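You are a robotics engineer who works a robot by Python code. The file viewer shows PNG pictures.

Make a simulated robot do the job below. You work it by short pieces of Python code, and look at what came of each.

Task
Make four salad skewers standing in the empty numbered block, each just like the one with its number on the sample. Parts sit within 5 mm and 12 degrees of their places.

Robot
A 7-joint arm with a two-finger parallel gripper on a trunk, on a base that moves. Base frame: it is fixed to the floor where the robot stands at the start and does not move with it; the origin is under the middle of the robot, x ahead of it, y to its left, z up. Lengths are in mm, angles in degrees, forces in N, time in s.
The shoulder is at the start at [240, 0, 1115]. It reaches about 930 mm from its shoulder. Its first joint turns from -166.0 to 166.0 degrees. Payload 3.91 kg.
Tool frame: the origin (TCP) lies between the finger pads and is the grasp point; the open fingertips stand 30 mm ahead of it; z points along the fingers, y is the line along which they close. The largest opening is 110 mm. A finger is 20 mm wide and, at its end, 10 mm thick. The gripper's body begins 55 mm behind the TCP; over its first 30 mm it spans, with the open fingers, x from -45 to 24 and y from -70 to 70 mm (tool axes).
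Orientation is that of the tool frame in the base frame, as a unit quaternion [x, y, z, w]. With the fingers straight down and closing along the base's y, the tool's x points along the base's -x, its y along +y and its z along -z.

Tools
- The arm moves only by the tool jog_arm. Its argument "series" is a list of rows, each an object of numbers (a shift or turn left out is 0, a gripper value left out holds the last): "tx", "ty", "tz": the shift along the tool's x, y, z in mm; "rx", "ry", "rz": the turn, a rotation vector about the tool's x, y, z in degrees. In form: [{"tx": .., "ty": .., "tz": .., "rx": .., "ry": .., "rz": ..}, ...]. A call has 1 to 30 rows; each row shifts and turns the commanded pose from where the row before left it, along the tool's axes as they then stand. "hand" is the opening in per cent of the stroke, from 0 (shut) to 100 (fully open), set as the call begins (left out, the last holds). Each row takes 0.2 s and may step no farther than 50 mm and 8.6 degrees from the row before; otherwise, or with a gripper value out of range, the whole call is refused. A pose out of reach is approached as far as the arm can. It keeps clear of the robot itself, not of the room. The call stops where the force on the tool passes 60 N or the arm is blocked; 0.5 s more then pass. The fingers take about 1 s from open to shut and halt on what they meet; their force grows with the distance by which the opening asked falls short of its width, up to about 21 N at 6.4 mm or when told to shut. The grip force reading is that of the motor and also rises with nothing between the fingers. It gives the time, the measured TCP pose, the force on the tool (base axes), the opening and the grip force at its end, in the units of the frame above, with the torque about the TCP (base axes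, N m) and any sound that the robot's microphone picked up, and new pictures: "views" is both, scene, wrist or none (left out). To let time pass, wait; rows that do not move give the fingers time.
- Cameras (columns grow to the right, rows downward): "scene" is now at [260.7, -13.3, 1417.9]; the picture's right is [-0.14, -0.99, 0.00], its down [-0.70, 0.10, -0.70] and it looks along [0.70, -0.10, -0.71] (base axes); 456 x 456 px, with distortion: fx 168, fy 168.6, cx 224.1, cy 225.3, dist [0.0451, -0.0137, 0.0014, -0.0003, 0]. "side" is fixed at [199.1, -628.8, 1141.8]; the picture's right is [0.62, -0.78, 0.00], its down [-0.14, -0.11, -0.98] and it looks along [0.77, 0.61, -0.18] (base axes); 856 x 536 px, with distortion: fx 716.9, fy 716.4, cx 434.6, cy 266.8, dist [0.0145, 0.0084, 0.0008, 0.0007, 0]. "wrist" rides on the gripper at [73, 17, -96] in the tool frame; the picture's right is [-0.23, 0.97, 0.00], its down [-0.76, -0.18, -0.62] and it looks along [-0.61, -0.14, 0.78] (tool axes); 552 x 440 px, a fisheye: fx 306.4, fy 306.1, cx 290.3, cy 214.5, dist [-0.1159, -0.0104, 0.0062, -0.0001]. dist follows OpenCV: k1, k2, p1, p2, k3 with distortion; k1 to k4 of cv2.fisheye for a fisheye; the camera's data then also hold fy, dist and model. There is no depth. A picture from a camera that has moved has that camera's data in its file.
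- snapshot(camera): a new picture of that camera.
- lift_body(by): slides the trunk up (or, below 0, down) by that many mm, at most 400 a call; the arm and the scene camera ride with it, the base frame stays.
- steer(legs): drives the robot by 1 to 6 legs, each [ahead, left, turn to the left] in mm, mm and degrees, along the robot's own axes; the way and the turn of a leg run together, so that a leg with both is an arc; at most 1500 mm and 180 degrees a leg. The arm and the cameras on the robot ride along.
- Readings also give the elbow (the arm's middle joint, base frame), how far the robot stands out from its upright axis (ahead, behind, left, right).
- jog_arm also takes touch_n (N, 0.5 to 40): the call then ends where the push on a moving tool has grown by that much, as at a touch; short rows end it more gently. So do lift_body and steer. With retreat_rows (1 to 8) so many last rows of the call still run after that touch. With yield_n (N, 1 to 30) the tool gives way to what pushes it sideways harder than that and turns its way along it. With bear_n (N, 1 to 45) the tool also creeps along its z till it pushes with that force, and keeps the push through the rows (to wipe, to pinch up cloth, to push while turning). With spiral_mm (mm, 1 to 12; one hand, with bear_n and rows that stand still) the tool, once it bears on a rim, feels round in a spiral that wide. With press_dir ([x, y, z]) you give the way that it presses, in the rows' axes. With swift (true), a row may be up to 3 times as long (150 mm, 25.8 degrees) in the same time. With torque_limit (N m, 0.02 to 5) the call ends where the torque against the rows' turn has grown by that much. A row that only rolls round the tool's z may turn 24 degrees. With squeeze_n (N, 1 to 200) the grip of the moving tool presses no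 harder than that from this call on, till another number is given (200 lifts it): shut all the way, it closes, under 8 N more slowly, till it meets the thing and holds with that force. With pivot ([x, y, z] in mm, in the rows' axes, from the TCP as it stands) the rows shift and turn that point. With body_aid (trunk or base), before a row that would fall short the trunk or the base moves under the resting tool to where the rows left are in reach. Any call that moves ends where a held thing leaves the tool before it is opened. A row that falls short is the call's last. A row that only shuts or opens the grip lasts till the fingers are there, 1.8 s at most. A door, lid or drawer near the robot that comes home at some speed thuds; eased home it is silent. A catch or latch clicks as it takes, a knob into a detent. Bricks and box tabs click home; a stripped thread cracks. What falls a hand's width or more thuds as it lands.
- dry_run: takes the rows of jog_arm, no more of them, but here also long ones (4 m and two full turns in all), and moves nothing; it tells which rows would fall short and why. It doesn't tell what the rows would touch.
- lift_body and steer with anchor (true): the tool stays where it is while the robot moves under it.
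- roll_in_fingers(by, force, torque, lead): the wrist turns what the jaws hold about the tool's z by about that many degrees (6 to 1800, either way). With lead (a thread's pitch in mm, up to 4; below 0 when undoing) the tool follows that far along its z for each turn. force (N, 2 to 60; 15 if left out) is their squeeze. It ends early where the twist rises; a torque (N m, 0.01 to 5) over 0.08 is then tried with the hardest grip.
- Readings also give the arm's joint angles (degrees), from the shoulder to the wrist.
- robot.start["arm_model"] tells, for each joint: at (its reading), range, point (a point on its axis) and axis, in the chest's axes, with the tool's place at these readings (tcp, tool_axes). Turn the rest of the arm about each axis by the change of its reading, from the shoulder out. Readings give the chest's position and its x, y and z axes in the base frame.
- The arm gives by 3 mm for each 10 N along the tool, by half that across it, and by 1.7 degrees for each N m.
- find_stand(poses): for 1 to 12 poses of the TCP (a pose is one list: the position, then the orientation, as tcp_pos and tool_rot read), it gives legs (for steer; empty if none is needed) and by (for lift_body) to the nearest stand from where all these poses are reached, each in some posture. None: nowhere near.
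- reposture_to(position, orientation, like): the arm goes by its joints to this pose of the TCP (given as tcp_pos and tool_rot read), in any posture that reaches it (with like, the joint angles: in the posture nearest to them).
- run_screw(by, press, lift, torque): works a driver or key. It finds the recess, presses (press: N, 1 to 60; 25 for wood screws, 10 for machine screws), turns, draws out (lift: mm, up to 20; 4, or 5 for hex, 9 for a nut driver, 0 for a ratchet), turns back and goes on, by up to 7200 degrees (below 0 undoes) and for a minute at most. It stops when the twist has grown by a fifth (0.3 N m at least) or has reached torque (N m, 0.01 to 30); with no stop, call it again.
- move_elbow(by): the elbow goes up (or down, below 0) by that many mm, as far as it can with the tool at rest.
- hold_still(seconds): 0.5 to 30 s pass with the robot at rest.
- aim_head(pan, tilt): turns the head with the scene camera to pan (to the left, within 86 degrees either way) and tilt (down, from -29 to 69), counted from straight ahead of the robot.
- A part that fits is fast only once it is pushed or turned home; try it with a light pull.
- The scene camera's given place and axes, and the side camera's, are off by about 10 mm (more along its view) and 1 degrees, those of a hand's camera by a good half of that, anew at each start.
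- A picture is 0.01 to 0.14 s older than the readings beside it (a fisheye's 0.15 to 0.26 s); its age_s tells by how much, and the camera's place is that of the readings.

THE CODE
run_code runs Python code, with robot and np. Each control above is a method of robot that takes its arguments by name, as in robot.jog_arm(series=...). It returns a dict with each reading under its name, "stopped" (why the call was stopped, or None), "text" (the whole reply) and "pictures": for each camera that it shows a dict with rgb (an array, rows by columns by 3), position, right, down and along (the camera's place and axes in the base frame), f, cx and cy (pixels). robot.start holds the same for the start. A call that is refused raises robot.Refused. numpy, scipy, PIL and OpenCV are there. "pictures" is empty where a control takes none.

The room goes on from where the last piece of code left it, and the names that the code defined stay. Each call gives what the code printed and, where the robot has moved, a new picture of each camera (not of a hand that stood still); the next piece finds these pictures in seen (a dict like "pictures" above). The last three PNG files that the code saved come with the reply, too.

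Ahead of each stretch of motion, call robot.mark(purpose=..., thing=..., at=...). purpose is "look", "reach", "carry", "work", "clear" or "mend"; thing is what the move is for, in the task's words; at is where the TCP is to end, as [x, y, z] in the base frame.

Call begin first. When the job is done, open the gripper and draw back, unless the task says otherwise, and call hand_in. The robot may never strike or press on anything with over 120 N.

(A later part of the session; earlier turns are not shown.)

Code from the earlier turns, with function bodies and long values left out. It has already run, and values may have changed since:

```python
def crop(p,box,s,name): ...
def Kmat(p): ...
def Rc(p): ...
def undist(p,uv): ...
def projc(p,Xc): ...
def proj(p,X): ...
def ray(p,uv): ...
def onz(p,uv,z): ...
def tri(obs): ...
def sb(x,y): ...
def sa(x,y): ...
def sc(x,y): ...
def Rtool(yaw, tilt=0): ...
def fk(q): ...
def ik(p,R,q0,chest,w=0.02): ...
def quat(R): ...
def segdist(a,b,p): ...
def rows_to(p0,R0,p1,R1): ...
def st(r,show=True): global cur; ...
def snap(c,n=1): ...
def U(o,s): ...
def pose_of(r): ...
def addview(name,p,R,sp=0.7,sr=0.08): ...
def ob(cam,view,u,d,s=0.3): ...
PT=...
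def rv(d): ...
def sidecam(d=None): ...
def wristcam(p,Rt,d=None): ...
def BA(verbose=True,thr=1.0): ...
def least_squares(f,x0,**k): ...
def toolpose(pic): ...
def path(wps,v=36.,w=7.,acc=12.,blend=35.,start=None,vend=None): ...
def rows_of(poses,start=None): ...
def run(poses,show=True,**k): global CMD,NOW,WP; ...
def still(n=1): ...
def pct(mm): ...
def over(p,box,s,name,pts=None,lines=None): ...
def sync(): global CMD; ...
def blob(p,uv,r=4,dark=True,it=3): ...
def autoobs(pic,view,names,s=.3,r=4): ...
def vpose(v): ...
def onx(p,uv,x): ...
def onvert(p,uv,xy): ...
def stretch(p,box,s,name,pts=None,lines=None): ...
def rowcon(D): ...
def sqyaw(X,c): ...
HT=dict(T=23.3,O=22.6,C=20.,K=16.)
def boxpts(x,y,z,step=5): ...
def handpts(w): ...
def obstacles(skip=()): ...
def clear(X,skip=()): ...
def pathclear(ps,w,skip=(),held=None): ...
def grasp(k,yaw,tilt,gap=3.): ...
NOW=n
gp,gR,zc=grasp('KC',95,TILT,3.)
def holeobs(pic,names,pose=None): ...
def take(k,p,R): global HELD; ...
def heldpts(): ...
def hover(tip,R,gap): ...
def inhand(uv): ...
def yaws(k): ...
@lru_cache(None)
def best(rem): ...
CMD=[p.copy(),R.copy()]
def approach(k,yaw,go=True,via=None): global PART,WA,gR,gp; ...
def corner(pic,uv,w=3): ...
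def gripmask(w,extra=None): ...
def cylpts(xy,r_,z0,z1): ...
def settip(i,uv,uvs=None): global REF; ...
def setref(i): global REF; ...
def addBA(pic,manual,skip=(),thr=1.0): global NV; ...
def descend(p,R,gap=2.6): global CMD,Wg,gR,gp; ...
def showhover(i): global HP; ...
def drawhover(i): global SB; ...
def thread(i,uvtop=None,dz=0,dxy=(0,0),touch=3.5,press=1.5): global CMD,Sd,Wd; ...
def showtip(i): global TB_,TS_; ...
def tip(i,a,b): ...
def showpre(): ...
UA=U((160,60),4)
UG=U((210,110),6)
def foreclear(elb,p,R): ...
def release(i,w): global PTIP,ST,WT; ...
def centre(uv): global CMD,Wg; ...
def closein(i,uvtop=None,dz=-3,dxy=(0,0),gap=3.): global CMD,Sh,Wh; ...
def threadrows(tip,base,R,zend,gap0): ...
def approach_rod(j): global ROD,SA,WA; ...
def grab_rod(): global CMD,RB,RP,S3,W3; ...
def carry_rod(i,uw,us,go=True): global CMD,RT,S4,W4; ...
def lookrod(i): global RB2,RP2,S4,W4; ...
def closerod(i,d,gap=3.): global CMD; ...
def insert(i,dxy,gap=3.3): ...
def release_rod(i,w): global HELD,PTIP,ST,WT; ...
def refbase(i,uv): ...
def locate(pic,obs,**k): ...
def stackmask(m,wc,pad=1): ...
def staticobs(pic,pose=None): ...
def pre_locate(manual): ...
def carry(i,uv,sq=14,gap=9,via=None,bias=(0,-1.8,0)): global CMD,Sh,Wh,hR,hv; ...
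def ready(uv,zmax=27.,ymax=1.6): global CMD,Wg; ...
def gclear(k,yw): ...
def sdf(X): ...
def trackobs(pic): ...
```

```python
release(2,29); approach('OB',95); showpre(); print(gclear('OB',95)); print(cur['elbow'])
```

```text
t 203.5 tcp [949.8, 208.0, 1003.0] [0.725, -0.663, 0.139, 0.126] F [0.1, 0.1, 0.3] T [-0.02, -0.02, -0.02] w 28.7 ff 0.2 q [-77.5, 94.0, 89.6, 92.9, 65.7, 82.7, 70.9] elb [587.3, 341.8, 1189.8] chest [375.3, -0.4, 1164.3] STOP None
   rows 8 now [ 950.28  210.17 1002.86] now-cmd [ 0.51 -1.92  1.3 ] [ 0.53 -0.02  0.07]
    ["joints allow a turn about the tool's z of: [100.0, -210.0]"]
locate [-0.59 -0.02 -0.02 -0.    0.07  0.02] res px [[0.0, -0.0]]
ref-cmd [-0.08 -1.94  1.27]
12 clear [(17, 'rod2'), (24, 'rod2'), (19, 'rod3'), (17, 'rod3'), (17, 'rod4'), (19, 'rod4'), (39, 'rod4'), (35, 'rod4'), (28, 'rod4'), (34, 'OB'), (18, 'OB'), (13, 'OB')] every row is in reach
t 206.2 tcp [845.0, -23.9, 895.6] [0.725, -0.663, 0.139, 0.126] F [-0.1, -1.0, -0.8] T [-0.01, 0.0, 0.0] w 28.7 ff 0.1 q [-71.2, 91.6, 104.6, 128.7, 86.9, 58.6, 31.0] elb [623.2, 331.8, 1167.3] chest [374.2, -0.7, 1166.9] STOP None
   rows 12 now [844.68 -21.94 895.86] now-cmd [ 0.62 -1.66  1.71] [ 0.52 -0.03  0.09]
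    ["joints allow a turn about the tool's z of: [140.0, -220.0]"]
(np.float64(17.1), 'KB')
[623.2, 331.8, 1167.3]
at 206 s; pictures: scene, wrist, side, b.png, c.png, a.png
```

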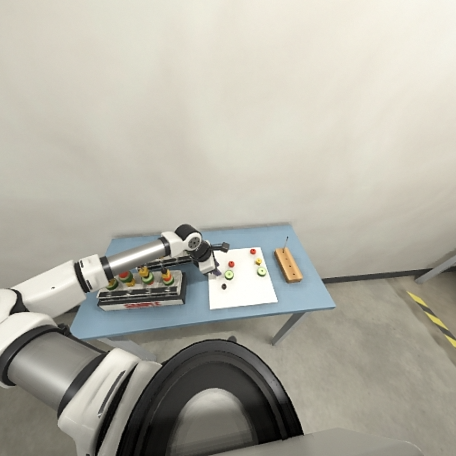

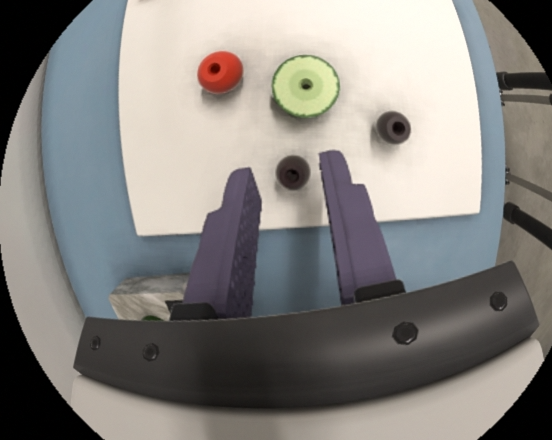

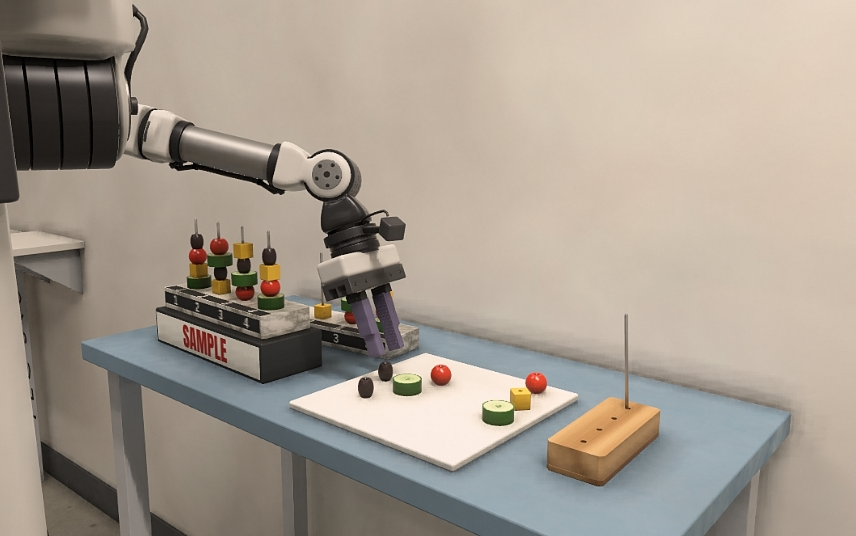

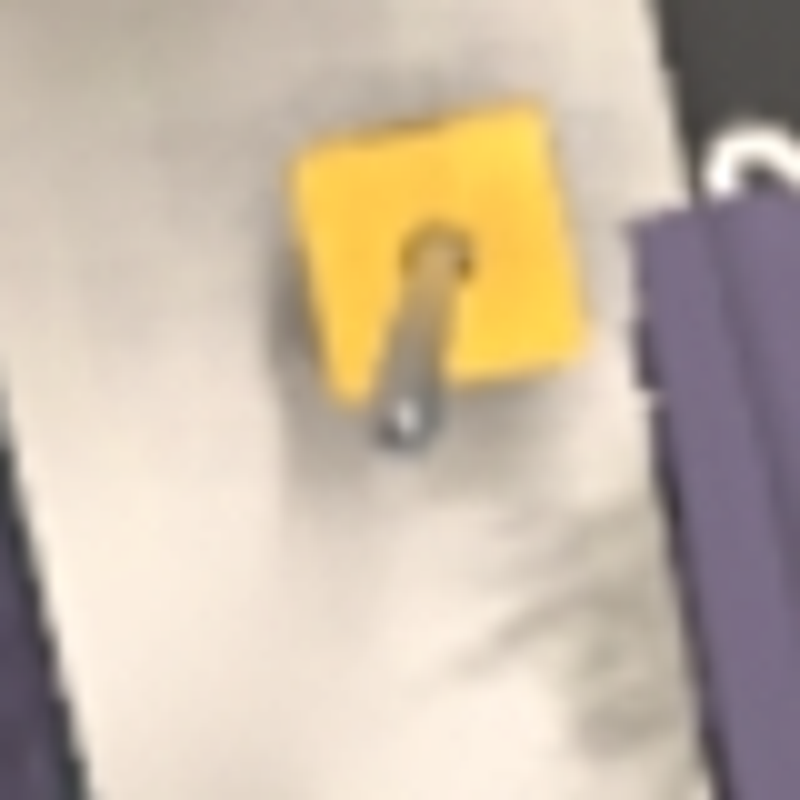

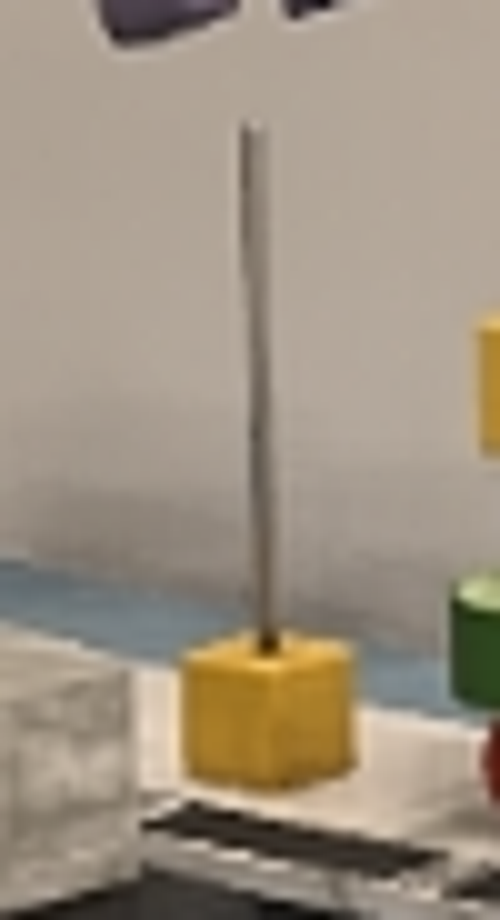

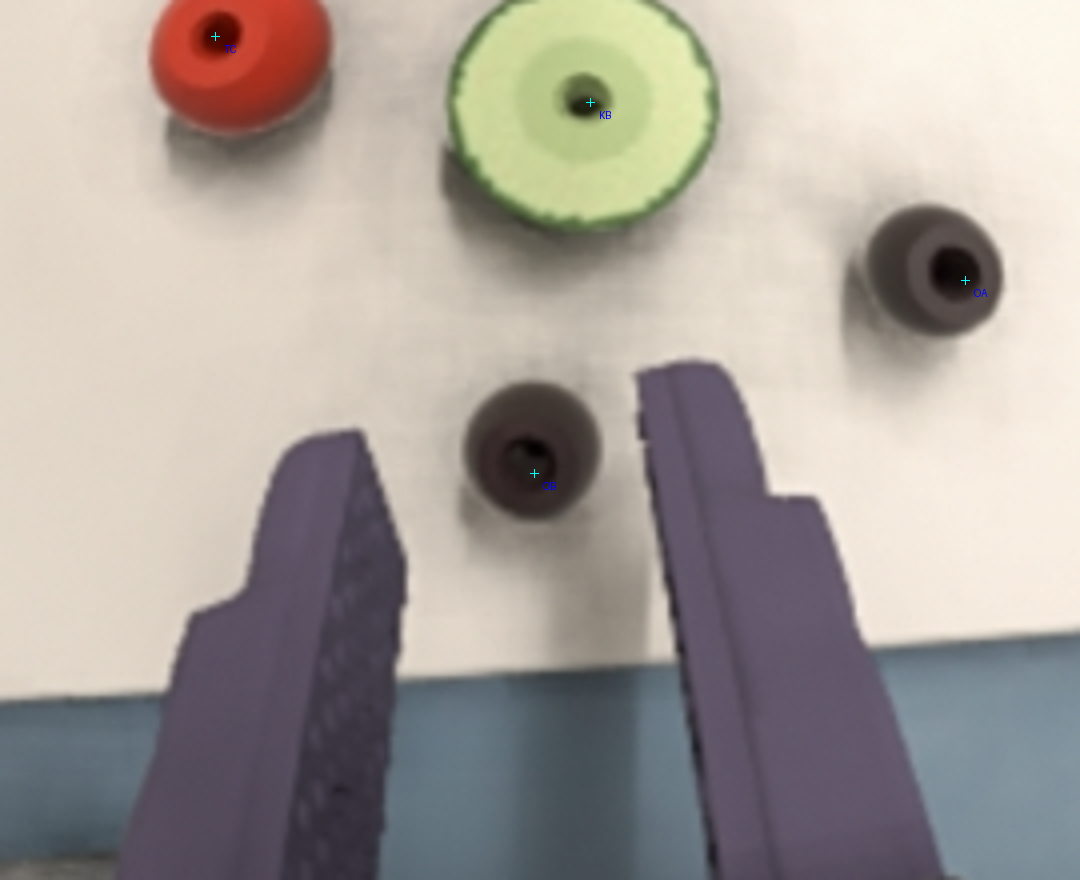

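```python
import inspect
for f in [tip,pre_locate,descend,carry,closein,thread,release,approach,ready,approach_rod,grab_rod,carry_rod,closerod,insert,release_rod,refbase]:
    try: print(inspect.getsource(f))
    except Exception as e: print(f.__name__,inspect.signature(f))
tip(2,(405,422),(254,125))
p,R=pre_locate(dict(OB=UA(530,461),KB=UA(583,96),TC=UA(217,33),OA=UA(954,272)))
print(p)
```

```text
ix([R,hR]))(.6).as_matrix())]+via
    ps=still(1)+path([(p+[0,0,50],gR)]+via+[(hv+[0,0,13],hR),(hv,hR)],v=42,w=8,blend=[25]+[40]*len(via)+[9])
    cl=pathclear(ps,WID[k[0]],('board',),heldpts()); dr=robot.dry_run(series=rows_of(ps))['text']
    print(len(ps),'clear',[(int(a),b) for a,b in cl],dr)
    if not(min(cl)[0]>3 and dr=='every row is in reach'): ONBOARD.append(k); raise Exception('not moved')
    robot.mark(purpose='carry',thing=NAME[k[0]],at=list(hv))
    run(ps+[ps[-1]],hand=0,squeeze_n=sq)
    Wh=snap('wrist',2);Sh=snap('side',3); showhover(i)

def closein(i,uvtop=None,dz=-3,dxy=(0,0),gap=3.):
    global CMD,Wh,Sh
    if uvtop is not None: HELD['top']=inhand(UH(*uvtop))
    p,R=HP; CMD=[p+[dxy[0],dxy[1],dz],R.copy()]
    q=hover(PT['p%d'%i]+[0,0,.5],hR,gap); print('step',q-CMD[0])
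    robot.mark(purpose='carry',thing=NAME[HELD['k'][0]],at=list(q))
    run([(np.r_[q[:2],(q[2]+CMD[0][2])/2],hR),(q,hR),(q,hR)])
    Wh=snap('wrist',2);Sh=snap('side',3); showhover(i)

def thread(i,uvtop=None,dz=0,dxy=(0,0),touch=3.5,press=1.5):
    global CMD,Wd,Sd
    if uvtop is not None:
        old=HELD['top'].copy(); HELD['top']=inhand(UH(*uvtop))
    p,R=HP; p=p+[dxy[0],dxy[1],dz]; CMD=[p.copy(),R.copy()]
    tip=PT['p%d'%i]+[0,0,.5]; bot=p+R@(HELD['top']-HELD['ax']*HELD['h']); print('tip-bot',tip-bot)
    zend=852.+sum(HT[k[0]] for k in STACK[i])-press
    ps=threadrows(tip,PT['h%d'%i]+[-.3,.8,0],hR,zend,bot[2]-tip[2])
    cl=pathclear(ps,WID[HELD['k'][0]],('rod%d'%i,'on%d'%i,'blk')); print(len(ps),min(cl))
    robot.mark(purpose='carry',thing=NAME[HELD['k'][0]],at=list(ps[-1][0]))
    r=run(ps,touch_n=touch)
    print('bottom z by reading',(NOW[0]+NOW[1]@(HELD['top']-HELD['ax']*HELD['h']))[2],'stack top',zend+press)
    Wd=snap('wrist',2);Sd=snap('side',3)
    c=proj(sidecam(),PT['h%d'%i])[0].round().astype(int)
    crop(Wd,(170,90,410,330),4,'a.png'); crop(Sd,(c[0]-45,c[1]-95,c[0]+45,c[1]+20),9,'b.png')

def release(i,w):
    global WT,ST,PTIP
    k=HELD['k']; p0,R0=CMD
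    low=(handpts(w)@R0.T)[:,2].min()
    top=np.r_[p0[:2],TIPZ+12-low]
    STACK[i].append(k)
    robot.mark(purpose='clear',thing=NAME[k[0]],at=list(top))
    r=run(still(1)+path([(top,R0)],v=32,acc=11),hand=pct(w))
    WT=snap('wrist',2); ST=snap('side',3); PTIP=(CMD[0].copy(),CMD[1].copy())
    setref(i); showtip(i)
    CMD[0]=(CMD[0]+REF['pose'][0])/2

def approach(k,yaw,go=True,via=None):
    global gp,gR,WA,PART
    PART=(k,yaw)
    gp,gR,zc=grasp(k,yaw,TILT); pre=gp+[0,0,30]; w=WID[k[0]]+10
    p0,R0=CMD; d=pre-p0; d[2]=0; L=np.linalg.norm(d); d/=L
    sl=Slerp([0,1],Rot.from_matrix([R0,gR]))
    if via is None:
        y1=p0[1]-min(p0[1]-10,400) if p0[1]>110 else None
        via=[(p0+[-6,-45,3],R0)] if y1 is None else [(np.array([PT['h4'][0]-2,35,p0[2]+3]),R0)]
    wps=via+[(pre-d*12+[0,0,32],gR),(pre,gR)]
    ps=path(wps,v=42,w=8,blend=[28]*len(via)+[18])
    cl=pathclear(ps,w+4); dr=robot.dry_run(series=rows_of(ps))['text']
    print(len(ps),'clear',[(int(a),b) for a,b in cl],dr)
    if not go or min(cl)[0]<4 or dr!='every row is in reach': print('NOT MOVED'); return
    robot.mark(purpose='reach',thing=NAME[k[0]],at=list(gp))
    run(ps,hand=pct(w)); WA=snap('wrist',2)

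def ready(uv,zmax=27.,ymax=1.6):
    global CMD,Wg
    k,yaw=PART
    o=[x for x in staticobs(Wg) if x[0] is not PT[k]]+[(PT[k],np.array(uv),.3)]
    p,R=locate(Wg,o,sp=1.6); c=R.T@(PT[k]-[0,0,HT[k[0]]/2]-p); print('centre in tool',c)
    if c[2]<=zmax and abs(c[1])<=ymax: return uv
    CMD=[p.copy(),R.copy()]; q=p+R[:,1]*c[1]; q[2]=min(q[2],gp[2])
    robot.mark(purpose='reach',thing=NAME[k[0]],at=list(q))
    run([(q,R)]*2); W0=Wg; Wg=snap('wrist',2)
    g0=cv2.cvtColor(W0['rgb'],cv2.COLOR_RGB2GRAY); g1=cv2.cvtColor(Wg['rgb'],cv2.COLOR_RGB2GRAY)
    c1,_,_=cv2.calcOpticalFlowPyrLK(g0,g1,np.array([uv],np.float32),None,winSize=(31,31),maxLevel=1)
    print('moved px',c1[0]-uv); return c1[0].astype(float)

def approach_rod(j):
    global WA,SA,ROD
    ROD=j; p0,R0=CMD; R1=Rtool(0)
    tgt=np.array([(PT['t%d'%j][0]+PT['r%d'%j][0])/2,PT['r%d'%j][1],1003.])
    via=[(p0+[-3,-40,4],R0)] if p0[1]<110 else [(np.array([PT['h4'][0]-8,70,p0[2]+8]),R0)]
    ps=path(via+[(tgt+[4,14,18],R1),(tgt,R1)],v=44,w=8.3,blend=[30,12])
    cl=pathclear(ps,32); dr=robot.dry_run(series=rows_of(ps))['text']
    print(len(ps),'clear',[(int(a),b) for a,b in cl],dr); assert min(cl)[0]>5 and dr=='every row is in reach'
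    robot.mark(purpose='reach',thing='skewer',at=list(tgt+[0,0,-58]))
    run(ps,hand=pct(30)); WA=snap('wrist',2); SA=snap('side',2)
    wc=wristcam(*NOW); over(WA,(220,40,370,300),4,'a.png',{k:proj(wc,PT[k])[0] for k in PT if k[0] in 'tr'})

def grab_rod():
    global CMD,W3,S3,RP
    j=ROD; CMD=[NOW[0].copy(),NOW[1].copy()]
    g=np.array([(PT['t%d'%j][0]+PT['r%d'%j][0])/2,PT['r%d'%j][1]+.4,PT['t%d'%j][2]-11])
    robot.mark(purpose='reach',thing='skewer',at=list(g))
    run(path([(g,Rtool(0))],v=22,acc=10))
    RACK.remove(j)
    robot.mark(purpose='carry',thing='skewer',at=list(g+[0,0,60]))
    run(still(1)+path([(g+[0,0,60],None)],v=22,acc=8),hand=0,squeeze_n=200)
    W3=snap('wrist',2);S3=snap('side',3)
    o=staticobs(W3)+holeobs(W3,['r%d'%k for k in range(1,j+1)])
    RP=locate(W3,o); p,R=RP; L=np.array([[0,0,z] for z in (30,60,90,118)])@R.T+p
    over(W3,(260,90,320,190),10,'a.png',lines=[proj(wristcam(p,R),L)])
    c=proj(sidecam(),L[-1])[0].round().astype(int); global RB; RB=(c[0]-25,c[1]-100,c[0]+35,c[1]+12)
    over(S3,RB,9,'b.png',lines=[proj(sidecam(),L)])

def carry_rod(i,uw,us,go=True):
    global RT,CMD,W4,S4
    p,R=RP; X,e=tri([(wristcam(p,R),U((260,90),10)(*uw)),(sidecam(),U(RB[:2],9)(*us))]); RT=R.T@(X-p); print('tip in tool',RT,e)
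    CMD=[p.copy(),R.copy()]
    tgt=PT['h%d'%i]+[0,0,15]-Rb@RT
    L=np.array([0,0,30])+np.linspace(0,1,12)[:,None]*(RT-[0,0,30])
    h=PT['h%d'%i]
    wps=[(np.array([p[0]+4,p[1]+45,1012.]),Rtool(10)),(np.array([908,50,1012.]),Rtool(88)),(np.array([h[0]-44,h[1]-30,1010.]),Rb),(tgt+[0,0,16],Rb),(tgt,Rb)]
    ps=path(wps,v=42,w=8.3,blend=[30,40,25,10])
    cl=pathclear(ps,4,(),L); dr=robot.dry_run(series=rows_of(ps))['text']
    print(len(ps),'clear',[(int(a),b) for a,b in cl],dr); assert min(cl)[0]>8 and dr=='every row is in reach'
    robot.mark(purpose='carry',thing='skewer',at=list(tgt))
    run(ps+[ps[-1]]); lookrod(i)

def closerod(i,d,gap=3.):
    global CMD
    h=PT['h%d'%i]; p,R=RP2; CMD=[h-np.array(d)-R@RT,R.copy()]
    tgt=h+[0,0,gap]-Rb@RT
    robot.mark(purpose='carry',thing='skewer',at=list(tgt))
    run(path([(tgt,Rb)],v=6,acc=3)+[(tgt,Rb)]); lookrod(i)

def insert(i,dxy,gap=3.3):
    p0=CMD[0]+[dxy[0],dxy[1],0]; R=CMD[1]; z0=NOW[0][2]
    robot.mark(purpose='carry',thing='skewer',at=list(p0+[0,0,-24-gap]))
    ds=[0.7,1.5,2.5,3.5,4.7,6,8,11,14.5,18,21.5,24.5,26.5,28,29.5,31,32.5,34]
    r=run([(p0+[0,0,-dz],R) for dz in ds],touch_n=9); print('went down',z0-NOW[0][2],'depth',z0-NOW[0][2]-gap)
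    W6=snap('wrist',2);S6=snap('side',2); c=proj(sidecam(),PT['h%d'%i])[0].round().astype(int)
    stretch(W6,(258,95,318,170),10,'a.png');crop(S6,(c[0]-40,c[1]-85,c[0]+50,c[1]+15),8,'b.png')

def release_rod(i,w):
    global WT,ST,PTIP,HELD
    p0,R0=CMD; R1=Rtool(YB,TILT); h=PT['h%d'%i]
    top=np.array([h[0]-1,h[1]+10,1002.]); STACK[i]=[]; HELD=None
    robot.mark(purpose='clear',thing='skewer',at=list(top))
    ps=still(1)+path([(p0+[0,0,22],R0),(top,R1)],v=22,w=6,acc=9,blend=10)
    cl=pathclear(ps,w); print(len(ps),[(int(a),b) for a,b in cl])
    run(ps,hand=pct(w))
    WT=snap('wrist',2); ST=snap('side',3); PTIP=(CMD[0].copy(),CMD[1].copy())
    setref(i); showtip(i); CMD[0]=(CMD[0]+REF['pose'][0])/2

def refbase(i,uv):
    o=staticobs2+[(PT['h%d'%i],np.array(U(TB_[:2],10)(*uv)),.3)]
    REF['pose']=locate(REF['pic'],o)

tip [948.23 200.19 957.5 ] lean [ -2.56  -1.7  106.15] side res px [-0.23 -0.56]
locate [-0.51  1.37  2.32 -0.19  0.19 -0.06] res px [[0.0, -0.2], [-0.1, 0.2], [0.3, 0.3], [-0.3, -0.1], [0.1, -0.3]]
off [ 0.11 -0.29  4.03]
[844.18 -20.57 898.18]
at 206 s; pictures: none, as the robot has not moved
```

```python
descend(p,R,3.2)
```

```text
clear (np.float64(4.9), 'OB')
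t 207.6 tcp [844.6, -23.2, 861.0] [0.724, -0.663, 0.145, 0.128] F [0.6, -0.6, 4.6] T [0.0, 0.15, 0.0] w 28.7 ff 0.1 q [-71.0, 88.9, 109.1, 127.2, 91.2, 55.9, 31.8] elb [621.4, 329.9, 1148.2] chest [374.0, -0.5, 1167.1] STOP None
   rows 6 now [843.2  -22.01 862.07] now-cmd [-0.86 -1.8  -2.28] [-0.11 -0.34  0.11]
    ["joints allow a turn about the tool's z of: [140.0, -200.0]"]
at 208 s; pictures: scene, wrist, side, a.png
```

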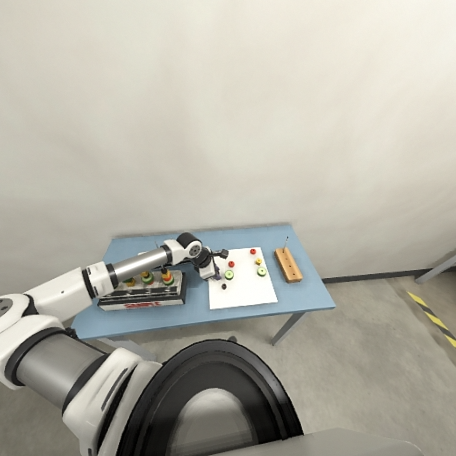

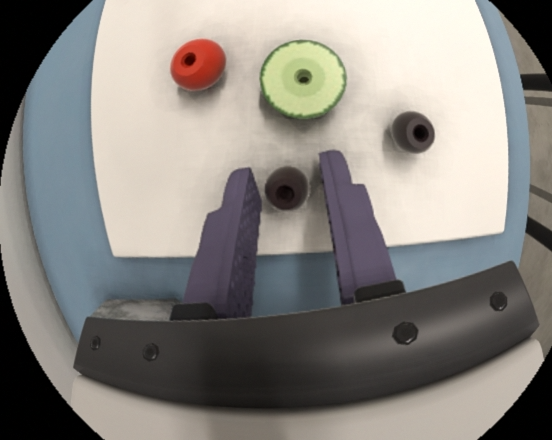

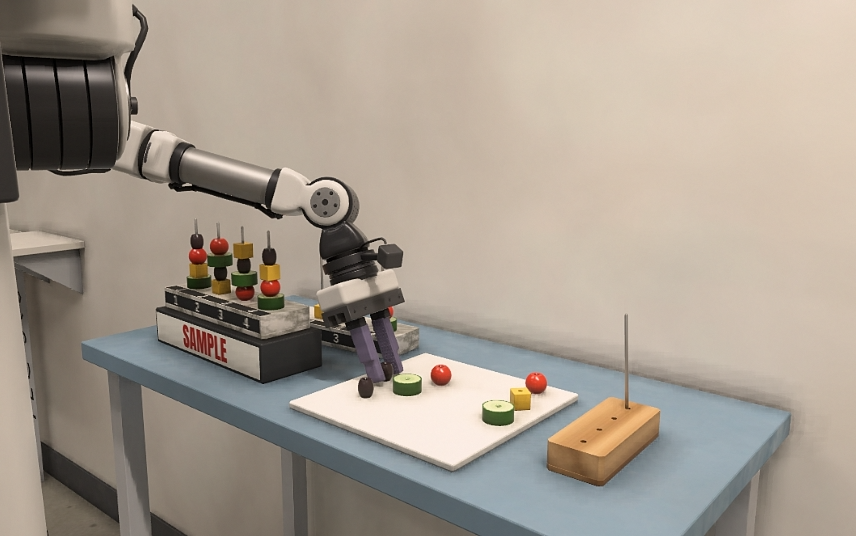

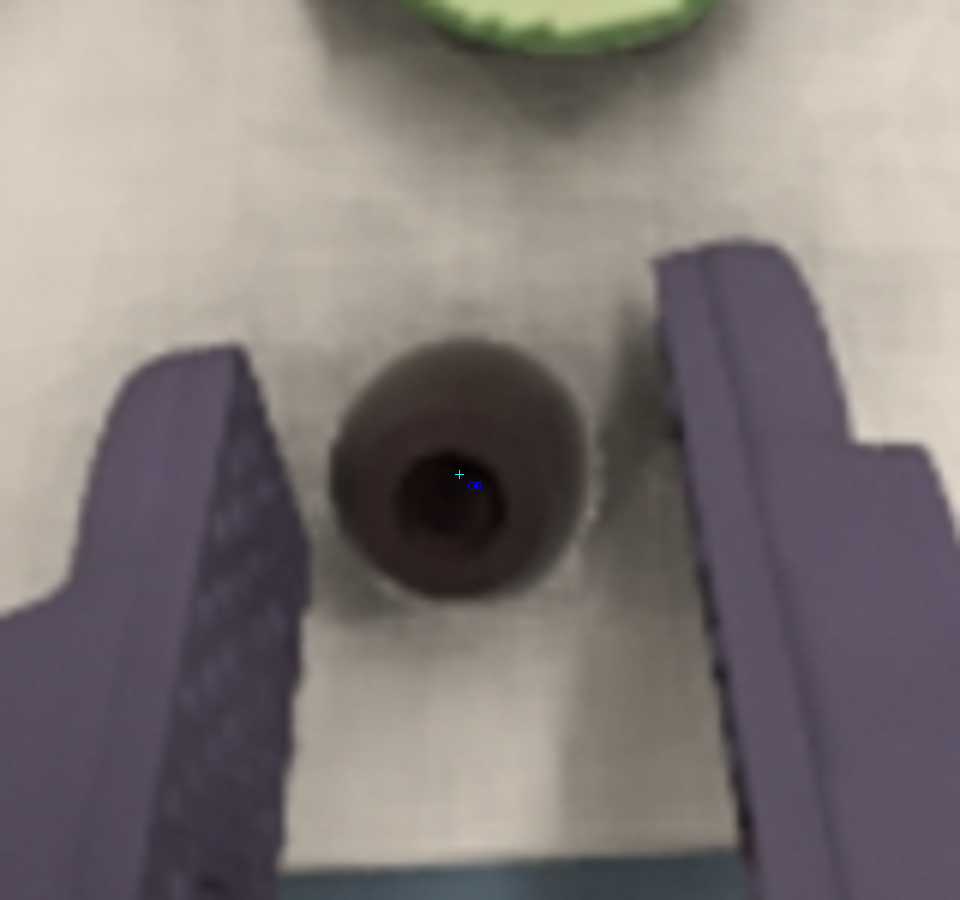

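```python
robot.mark(purpose='reach',thing='olive',at=list(NOW[0]+[0,0,2]))
q=CMD[0]+R[:,1]*0+np.array([0.5,0,2.2])
run([(q,CMD[1])]); Wg=snap('wrist',2)
wc=wristcam(*NOW); over(Wg,(210,110,370,260),6,'a.png',{'OB':proj(wc,PT['OB'])[0]})
```

```text
t 208.2 tcp [845.2, -23.5, 861.6] [0.724, -0.663, 0.143, 0.128] F [-0.5, 1.1, 0.4] T [-0.03, 0.0, -0.02] w 28.7 ff 0.0 q [-70.8, 88.9, 109.1, 127.1, 91.0, 56.0, 31.8] elb [625.3, 327.9, 1149.3] chest [374.2, -0.6, 1166.9] STOP None
   rows 1 now [844.7  -21.64 860.33] now-cmd [ 0.14 -1.43 -6.22] [-0.04 -0.42  0.21]
    ["joints allow a turn about the tool's z of: [140.0, -200.0]"]
at 208 s; pictures: scene, wrist, side, a.png
```

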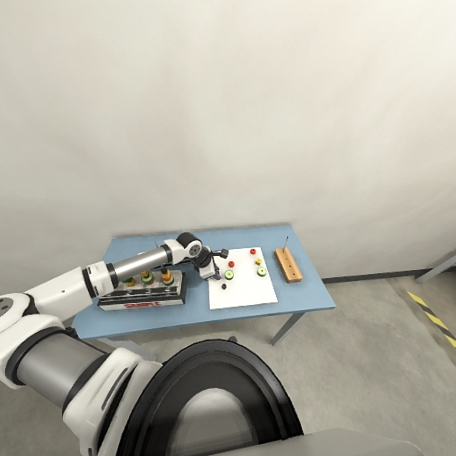

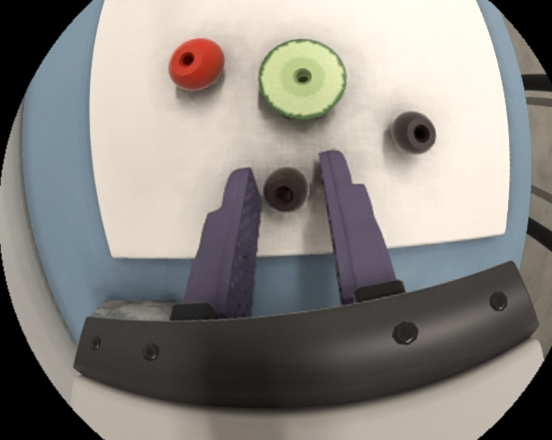

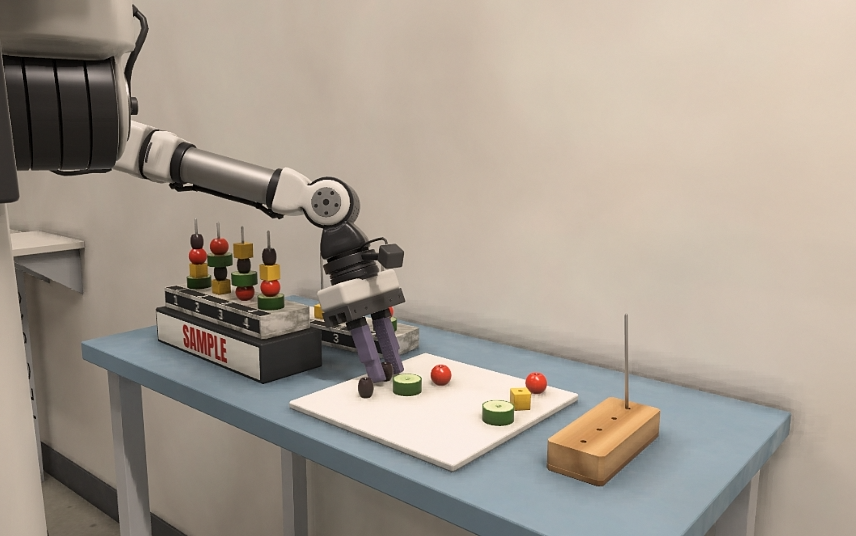

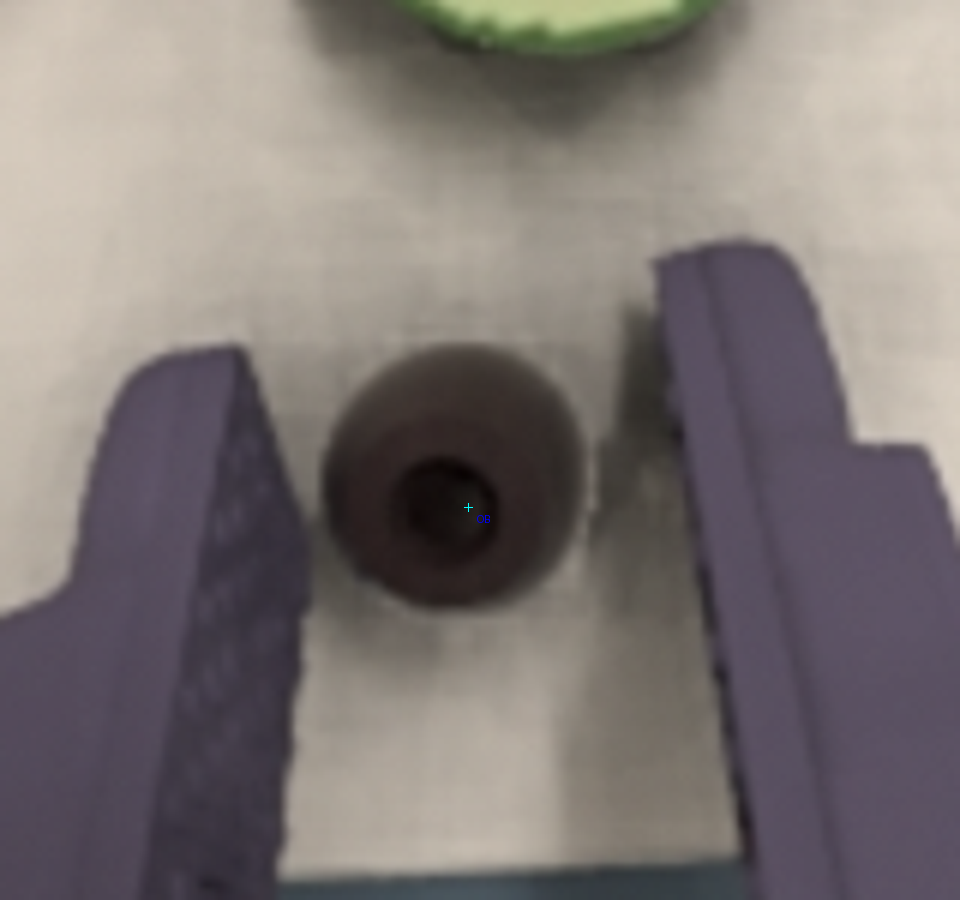

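```python
uv=UG(445,508);k='OB'
o=[x for x in staticobs(Wg) if x[0] is not PT[k]]+[(PT[k],np.array(uv),.3)]
p,R=locate(Wg,o,sp=1.6); c=R.T@(PT[k]-[0,0,HT[k[0]]/2]-p); print(p,gp,c,len(o))
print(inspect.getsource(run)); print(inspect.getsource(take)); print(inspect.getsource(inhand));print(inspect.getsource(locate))
```

```text
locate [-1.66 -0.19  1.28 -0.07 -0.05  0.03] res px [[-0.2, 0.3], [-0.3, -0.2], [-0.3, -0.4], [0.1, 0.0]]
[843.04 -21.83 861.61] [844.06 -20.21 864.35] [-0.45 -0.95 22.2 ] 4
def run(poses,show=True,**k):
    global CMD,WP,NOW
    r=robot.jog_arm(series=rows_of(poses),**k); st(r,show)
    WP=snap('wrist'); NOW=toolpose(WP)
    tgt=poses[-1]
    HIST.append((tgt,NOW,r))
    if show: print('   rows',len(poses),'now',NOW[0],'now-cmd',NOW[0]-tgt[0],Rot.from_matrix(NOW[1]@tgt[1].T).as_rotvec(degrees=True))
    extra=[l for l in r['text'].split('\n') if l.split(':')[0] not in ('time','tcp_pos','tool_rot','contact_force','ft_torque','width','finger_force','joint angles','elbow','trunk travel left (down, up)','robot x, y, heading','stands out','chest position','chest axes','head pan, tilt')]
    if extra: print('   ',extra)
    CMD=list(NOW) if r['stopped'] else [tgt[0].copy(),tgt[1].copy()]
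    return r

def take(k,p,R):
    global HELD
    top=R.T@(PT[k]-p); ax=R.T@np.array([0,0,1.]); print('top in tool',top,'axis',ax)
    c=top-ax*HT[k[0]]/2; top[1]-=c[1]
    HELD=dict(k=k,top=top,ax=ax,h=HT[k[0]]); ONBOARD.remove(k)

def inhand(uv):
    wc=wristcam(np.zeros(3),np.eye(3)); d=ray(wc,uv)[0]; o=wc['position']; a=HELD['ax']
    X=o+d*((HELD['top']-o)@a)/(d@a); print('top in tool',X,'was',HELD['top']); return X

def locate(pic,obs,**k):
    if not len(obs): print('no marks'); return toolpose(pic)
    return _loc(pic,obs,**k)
at 208 s; pictures: none, as the robot has not moved
```

```python
carry(2,UG(445,508),bias=(0,-1.6,0))
```

```text
locate [-1.66 -0.19  1.28 -0.07 -0.05  0.03] res px [[-0.2, 0.3], [-0.3, -0.2], [-0.3, -0.4], [0.1, 0.0]]
grasp off [-1.01 -1.62 -2.74]
top in tool [ 3.81 -1.04 11.74] axis [ 0.38 -0.01 -0.93]
14 clear [(15, 'KB'), (15, 'KB'), (24, 'KB'), (30, 'KB'), (55, 'rod4'), (57, 'rod4'), (59, 'rod4'), (35, 'rod4'), (22, 'rod4'), (22, 'rod4'), (22, 'rod3'), (22, 'rod2'), (15, 'rod2'), (9, 'rod2')] every row is in reach
t 212.0 tcp [953.6, 205.2, 999.3] [0.722, -0.665, 0.139, 0.131] F [0.7, -0.9, -0.7] T [-0.03, 0.0, 0.01] w 18.6 ff 13.0 q [-76.9, 93.3, 90.0, 92.4, 65.8, 82.6, 71.3] elb [590.5, 342.6, 1188.7] chest [374.2, -0.7, 1166.9] STOP None
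   rows 15 now [952.88 205.7  998.31] now-cmd [ 5.25 -0.74 -0.74] [ 0.    0.14 -0.35]
    ["joints allow a turn about the tool's z of: [100.0, -260.0]"]
no marks
tracked 240 of 267 med 0.25 tip-bot by holes [-5.12  2.34 -8.76] by tracking [ -3.56   0.72 -12.77] rot [-0.05  0.24 -0.34]
at 212 s; pictures: scene, wrist, side, a.png, b.png
```

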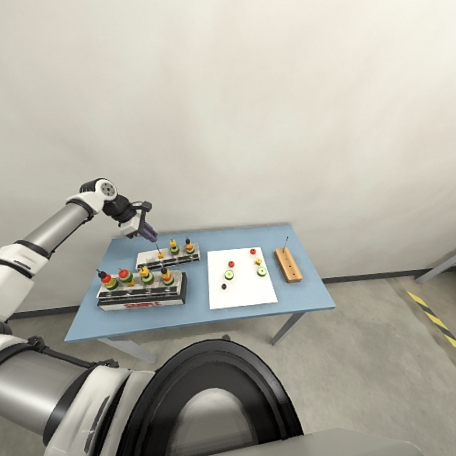

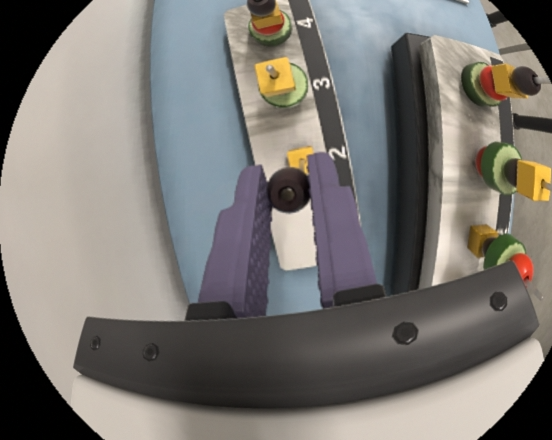

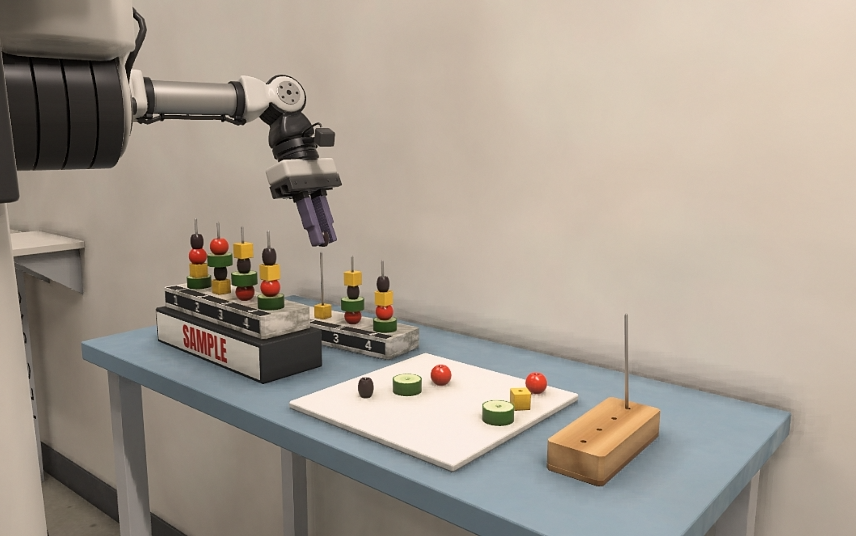

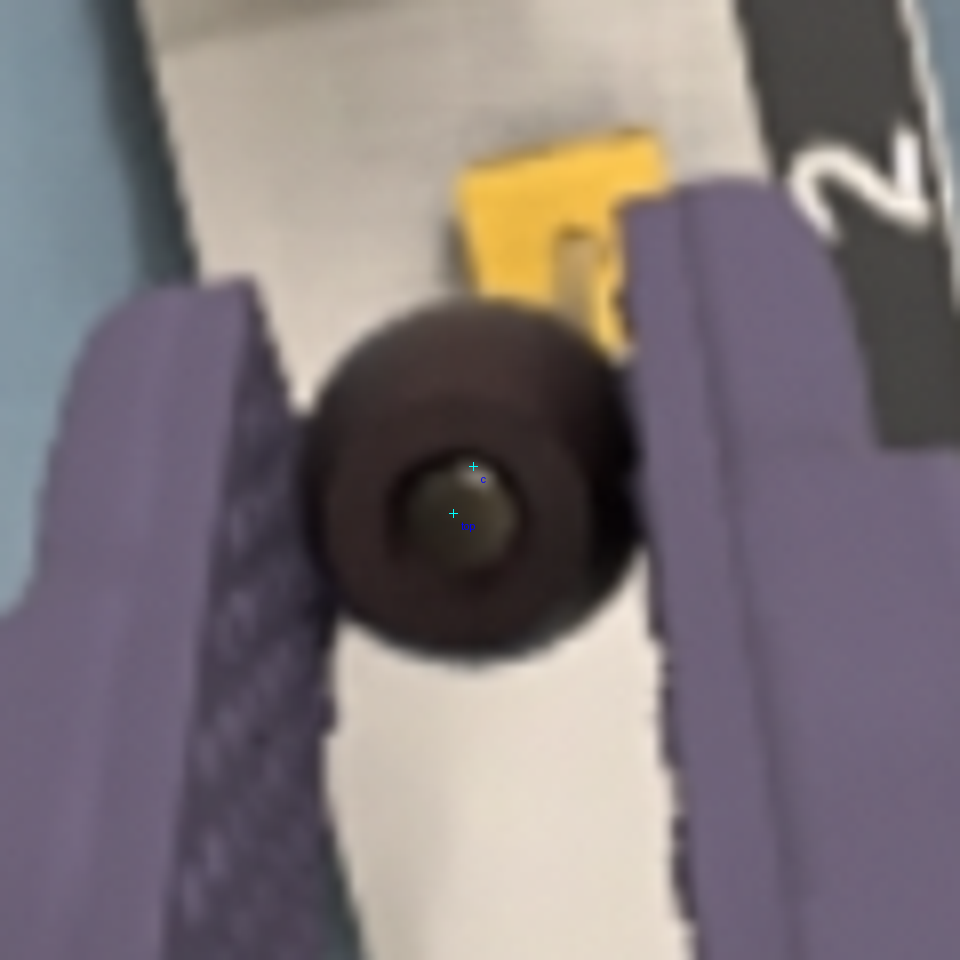

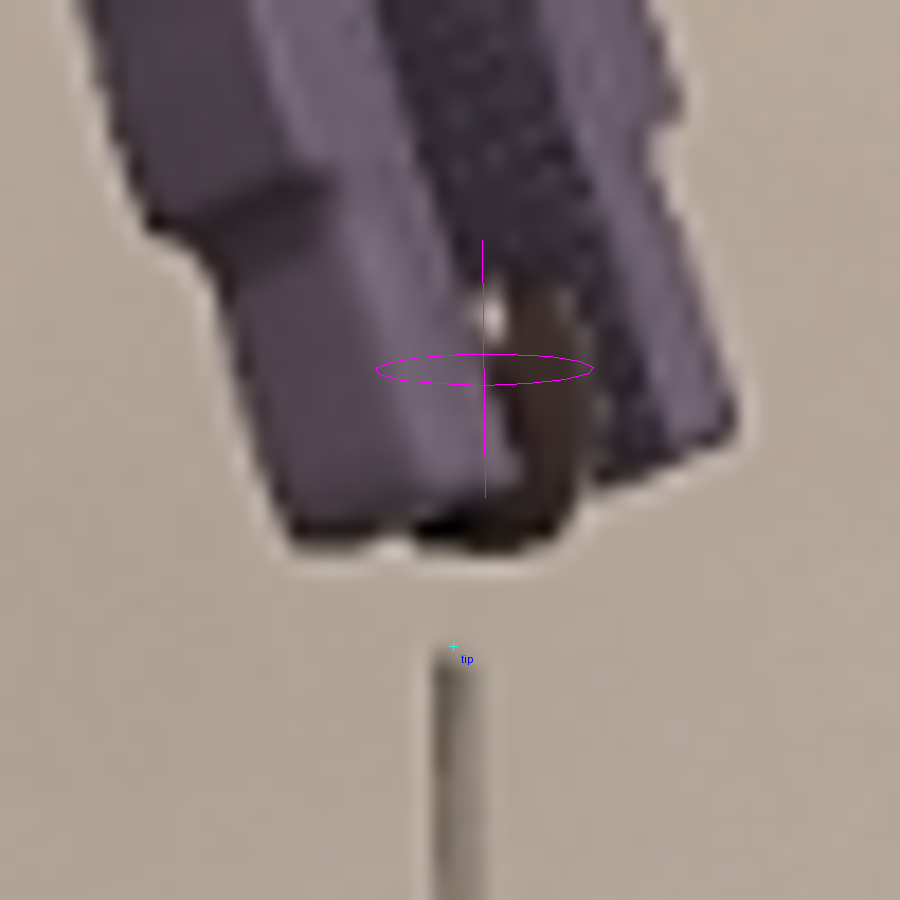

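```python
closein(2,(456,517),dz=-4)
```

```text
top in tool [ 3.65  0.01 11.67] was [ 3.81 -0.09 11.74]
step [-3.62  0.52 -5.27]
t 212.8 tcp [948.5, 205.4, 993.8] [0.724, -0.662, 0.139, 0.13] F [-0.4, 0.1, 0.1] T [0.0, -0.04, 0.05] w 18.6 ff 12.2 q [-77.7, 93.0, 90.3, 93.4, 66.2, 82.0, 70.8] elb [584.3, 346.0, 1185.8] chest [374.3, -0.7, 1166.9] STOP None
   rows 3 now [947.09 206.62 994.21] now-cmd [-0.66 -1.26  1.16] [0.04 0.23 0.2 ]
    ["joints allow a turn about the tool's z of: [100.0, -260.0]"]
no marks
tracked 234 of 267 med 0.29 tip-bot by holes [ 0.76  1.23 -4.65] by tracking [ 0.61  0.39 -6.82] rot [-0.07  0.29  0.17]
at 213 s; pictures: scene, wrist, side, a.png, b.png
```

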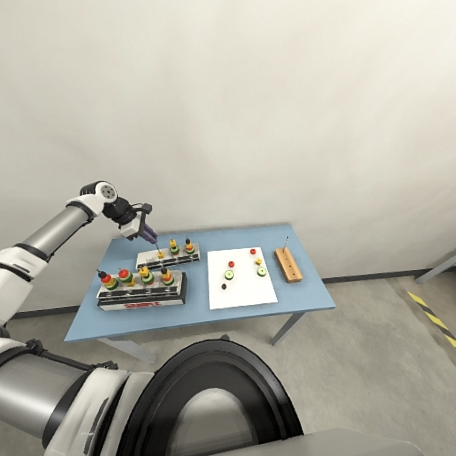

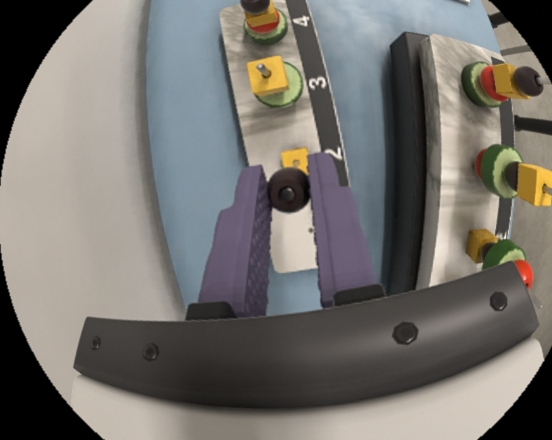

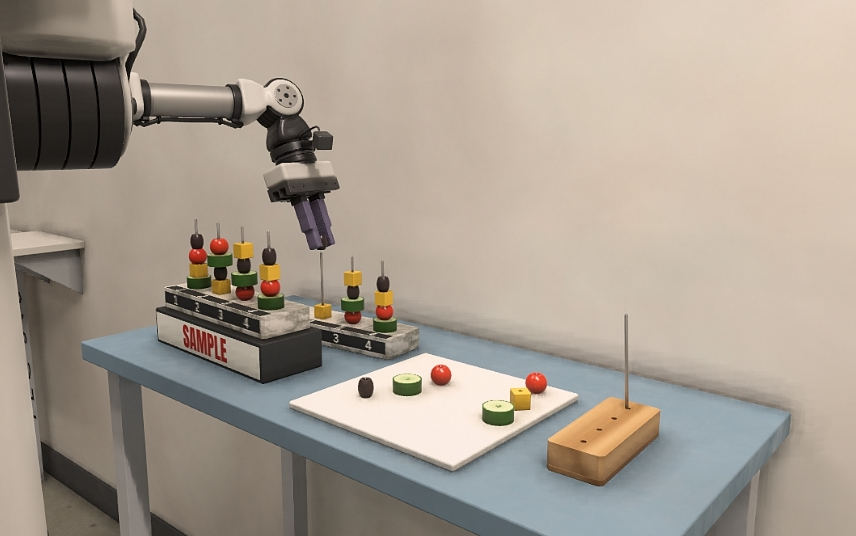

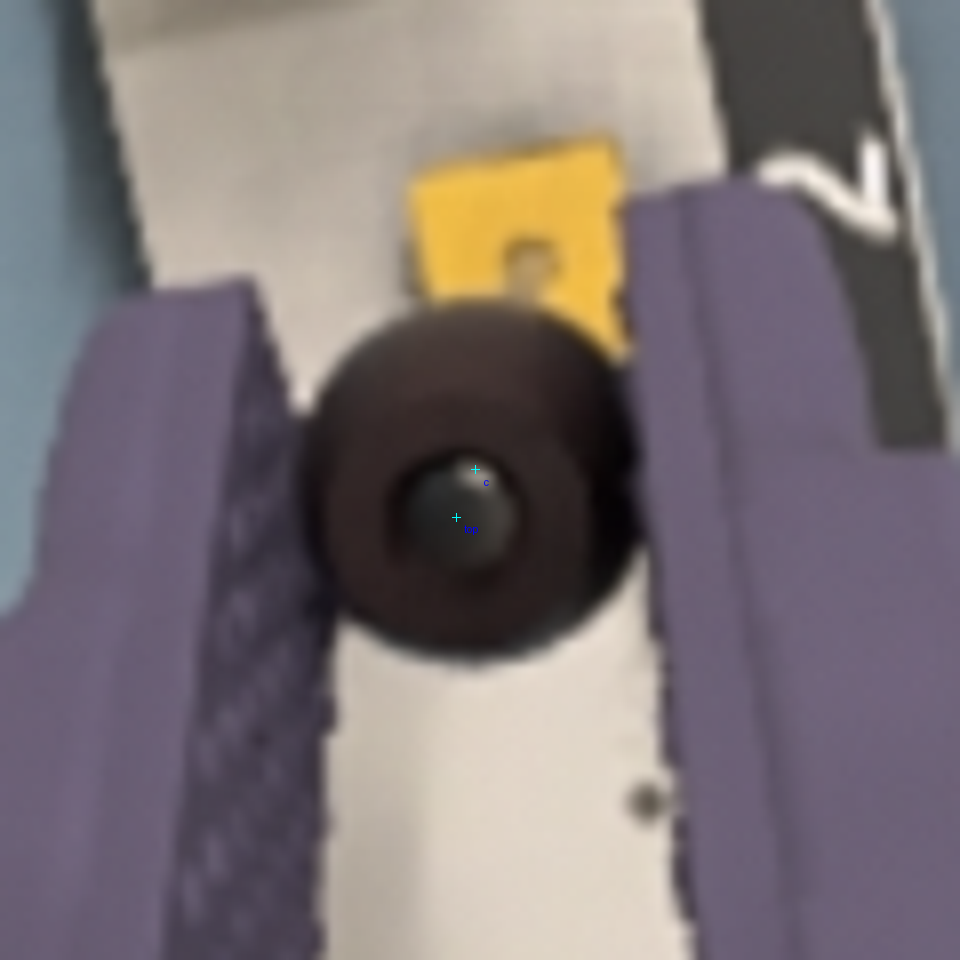

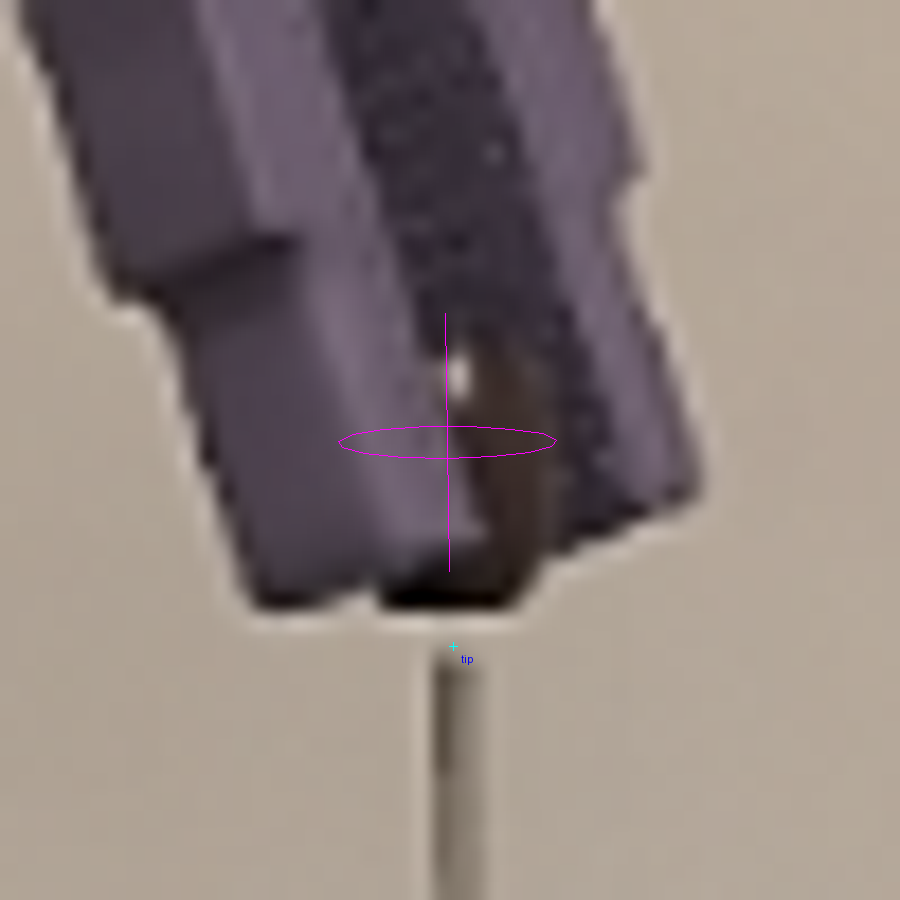

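```python
thread(2,None,dz=-2.7); print(foreclear(cur['elbow'],*NOW))
```

```text
tip-bot [ 0.61  0.39 -3.62]
16 (np.float64(32.4), 'on3')
t 217.7 tcp [950.3, 209.5, 903.9] [0.724, -0.662, 0.144, 0.126] F [0.6, 1.2, 2.2] T [0.0, -0.03, 0.0] w 18.6 ff 12.4 q [-77.1, 86.2, 97.0, 91.6, 72.8, 75.9, 73.9] elb [587.1, 344.5, 1137.3] chest [374.0, -0.6, 1167.0] STOP None
   rows 16 now [950.81 209.65 902.2 ] now-cmd [ 1.21 -0.28 -0.36] [ 0.06 -0.45  0.14]
    ["joints allow a turn about the tool's z of: [100.0, -280.0]"]
bottom z by reading 870.1409619194075 stack top 872.0
98.7749338715631
at 218 s; pictures: scene, wrist, side, a.png, b.png
```

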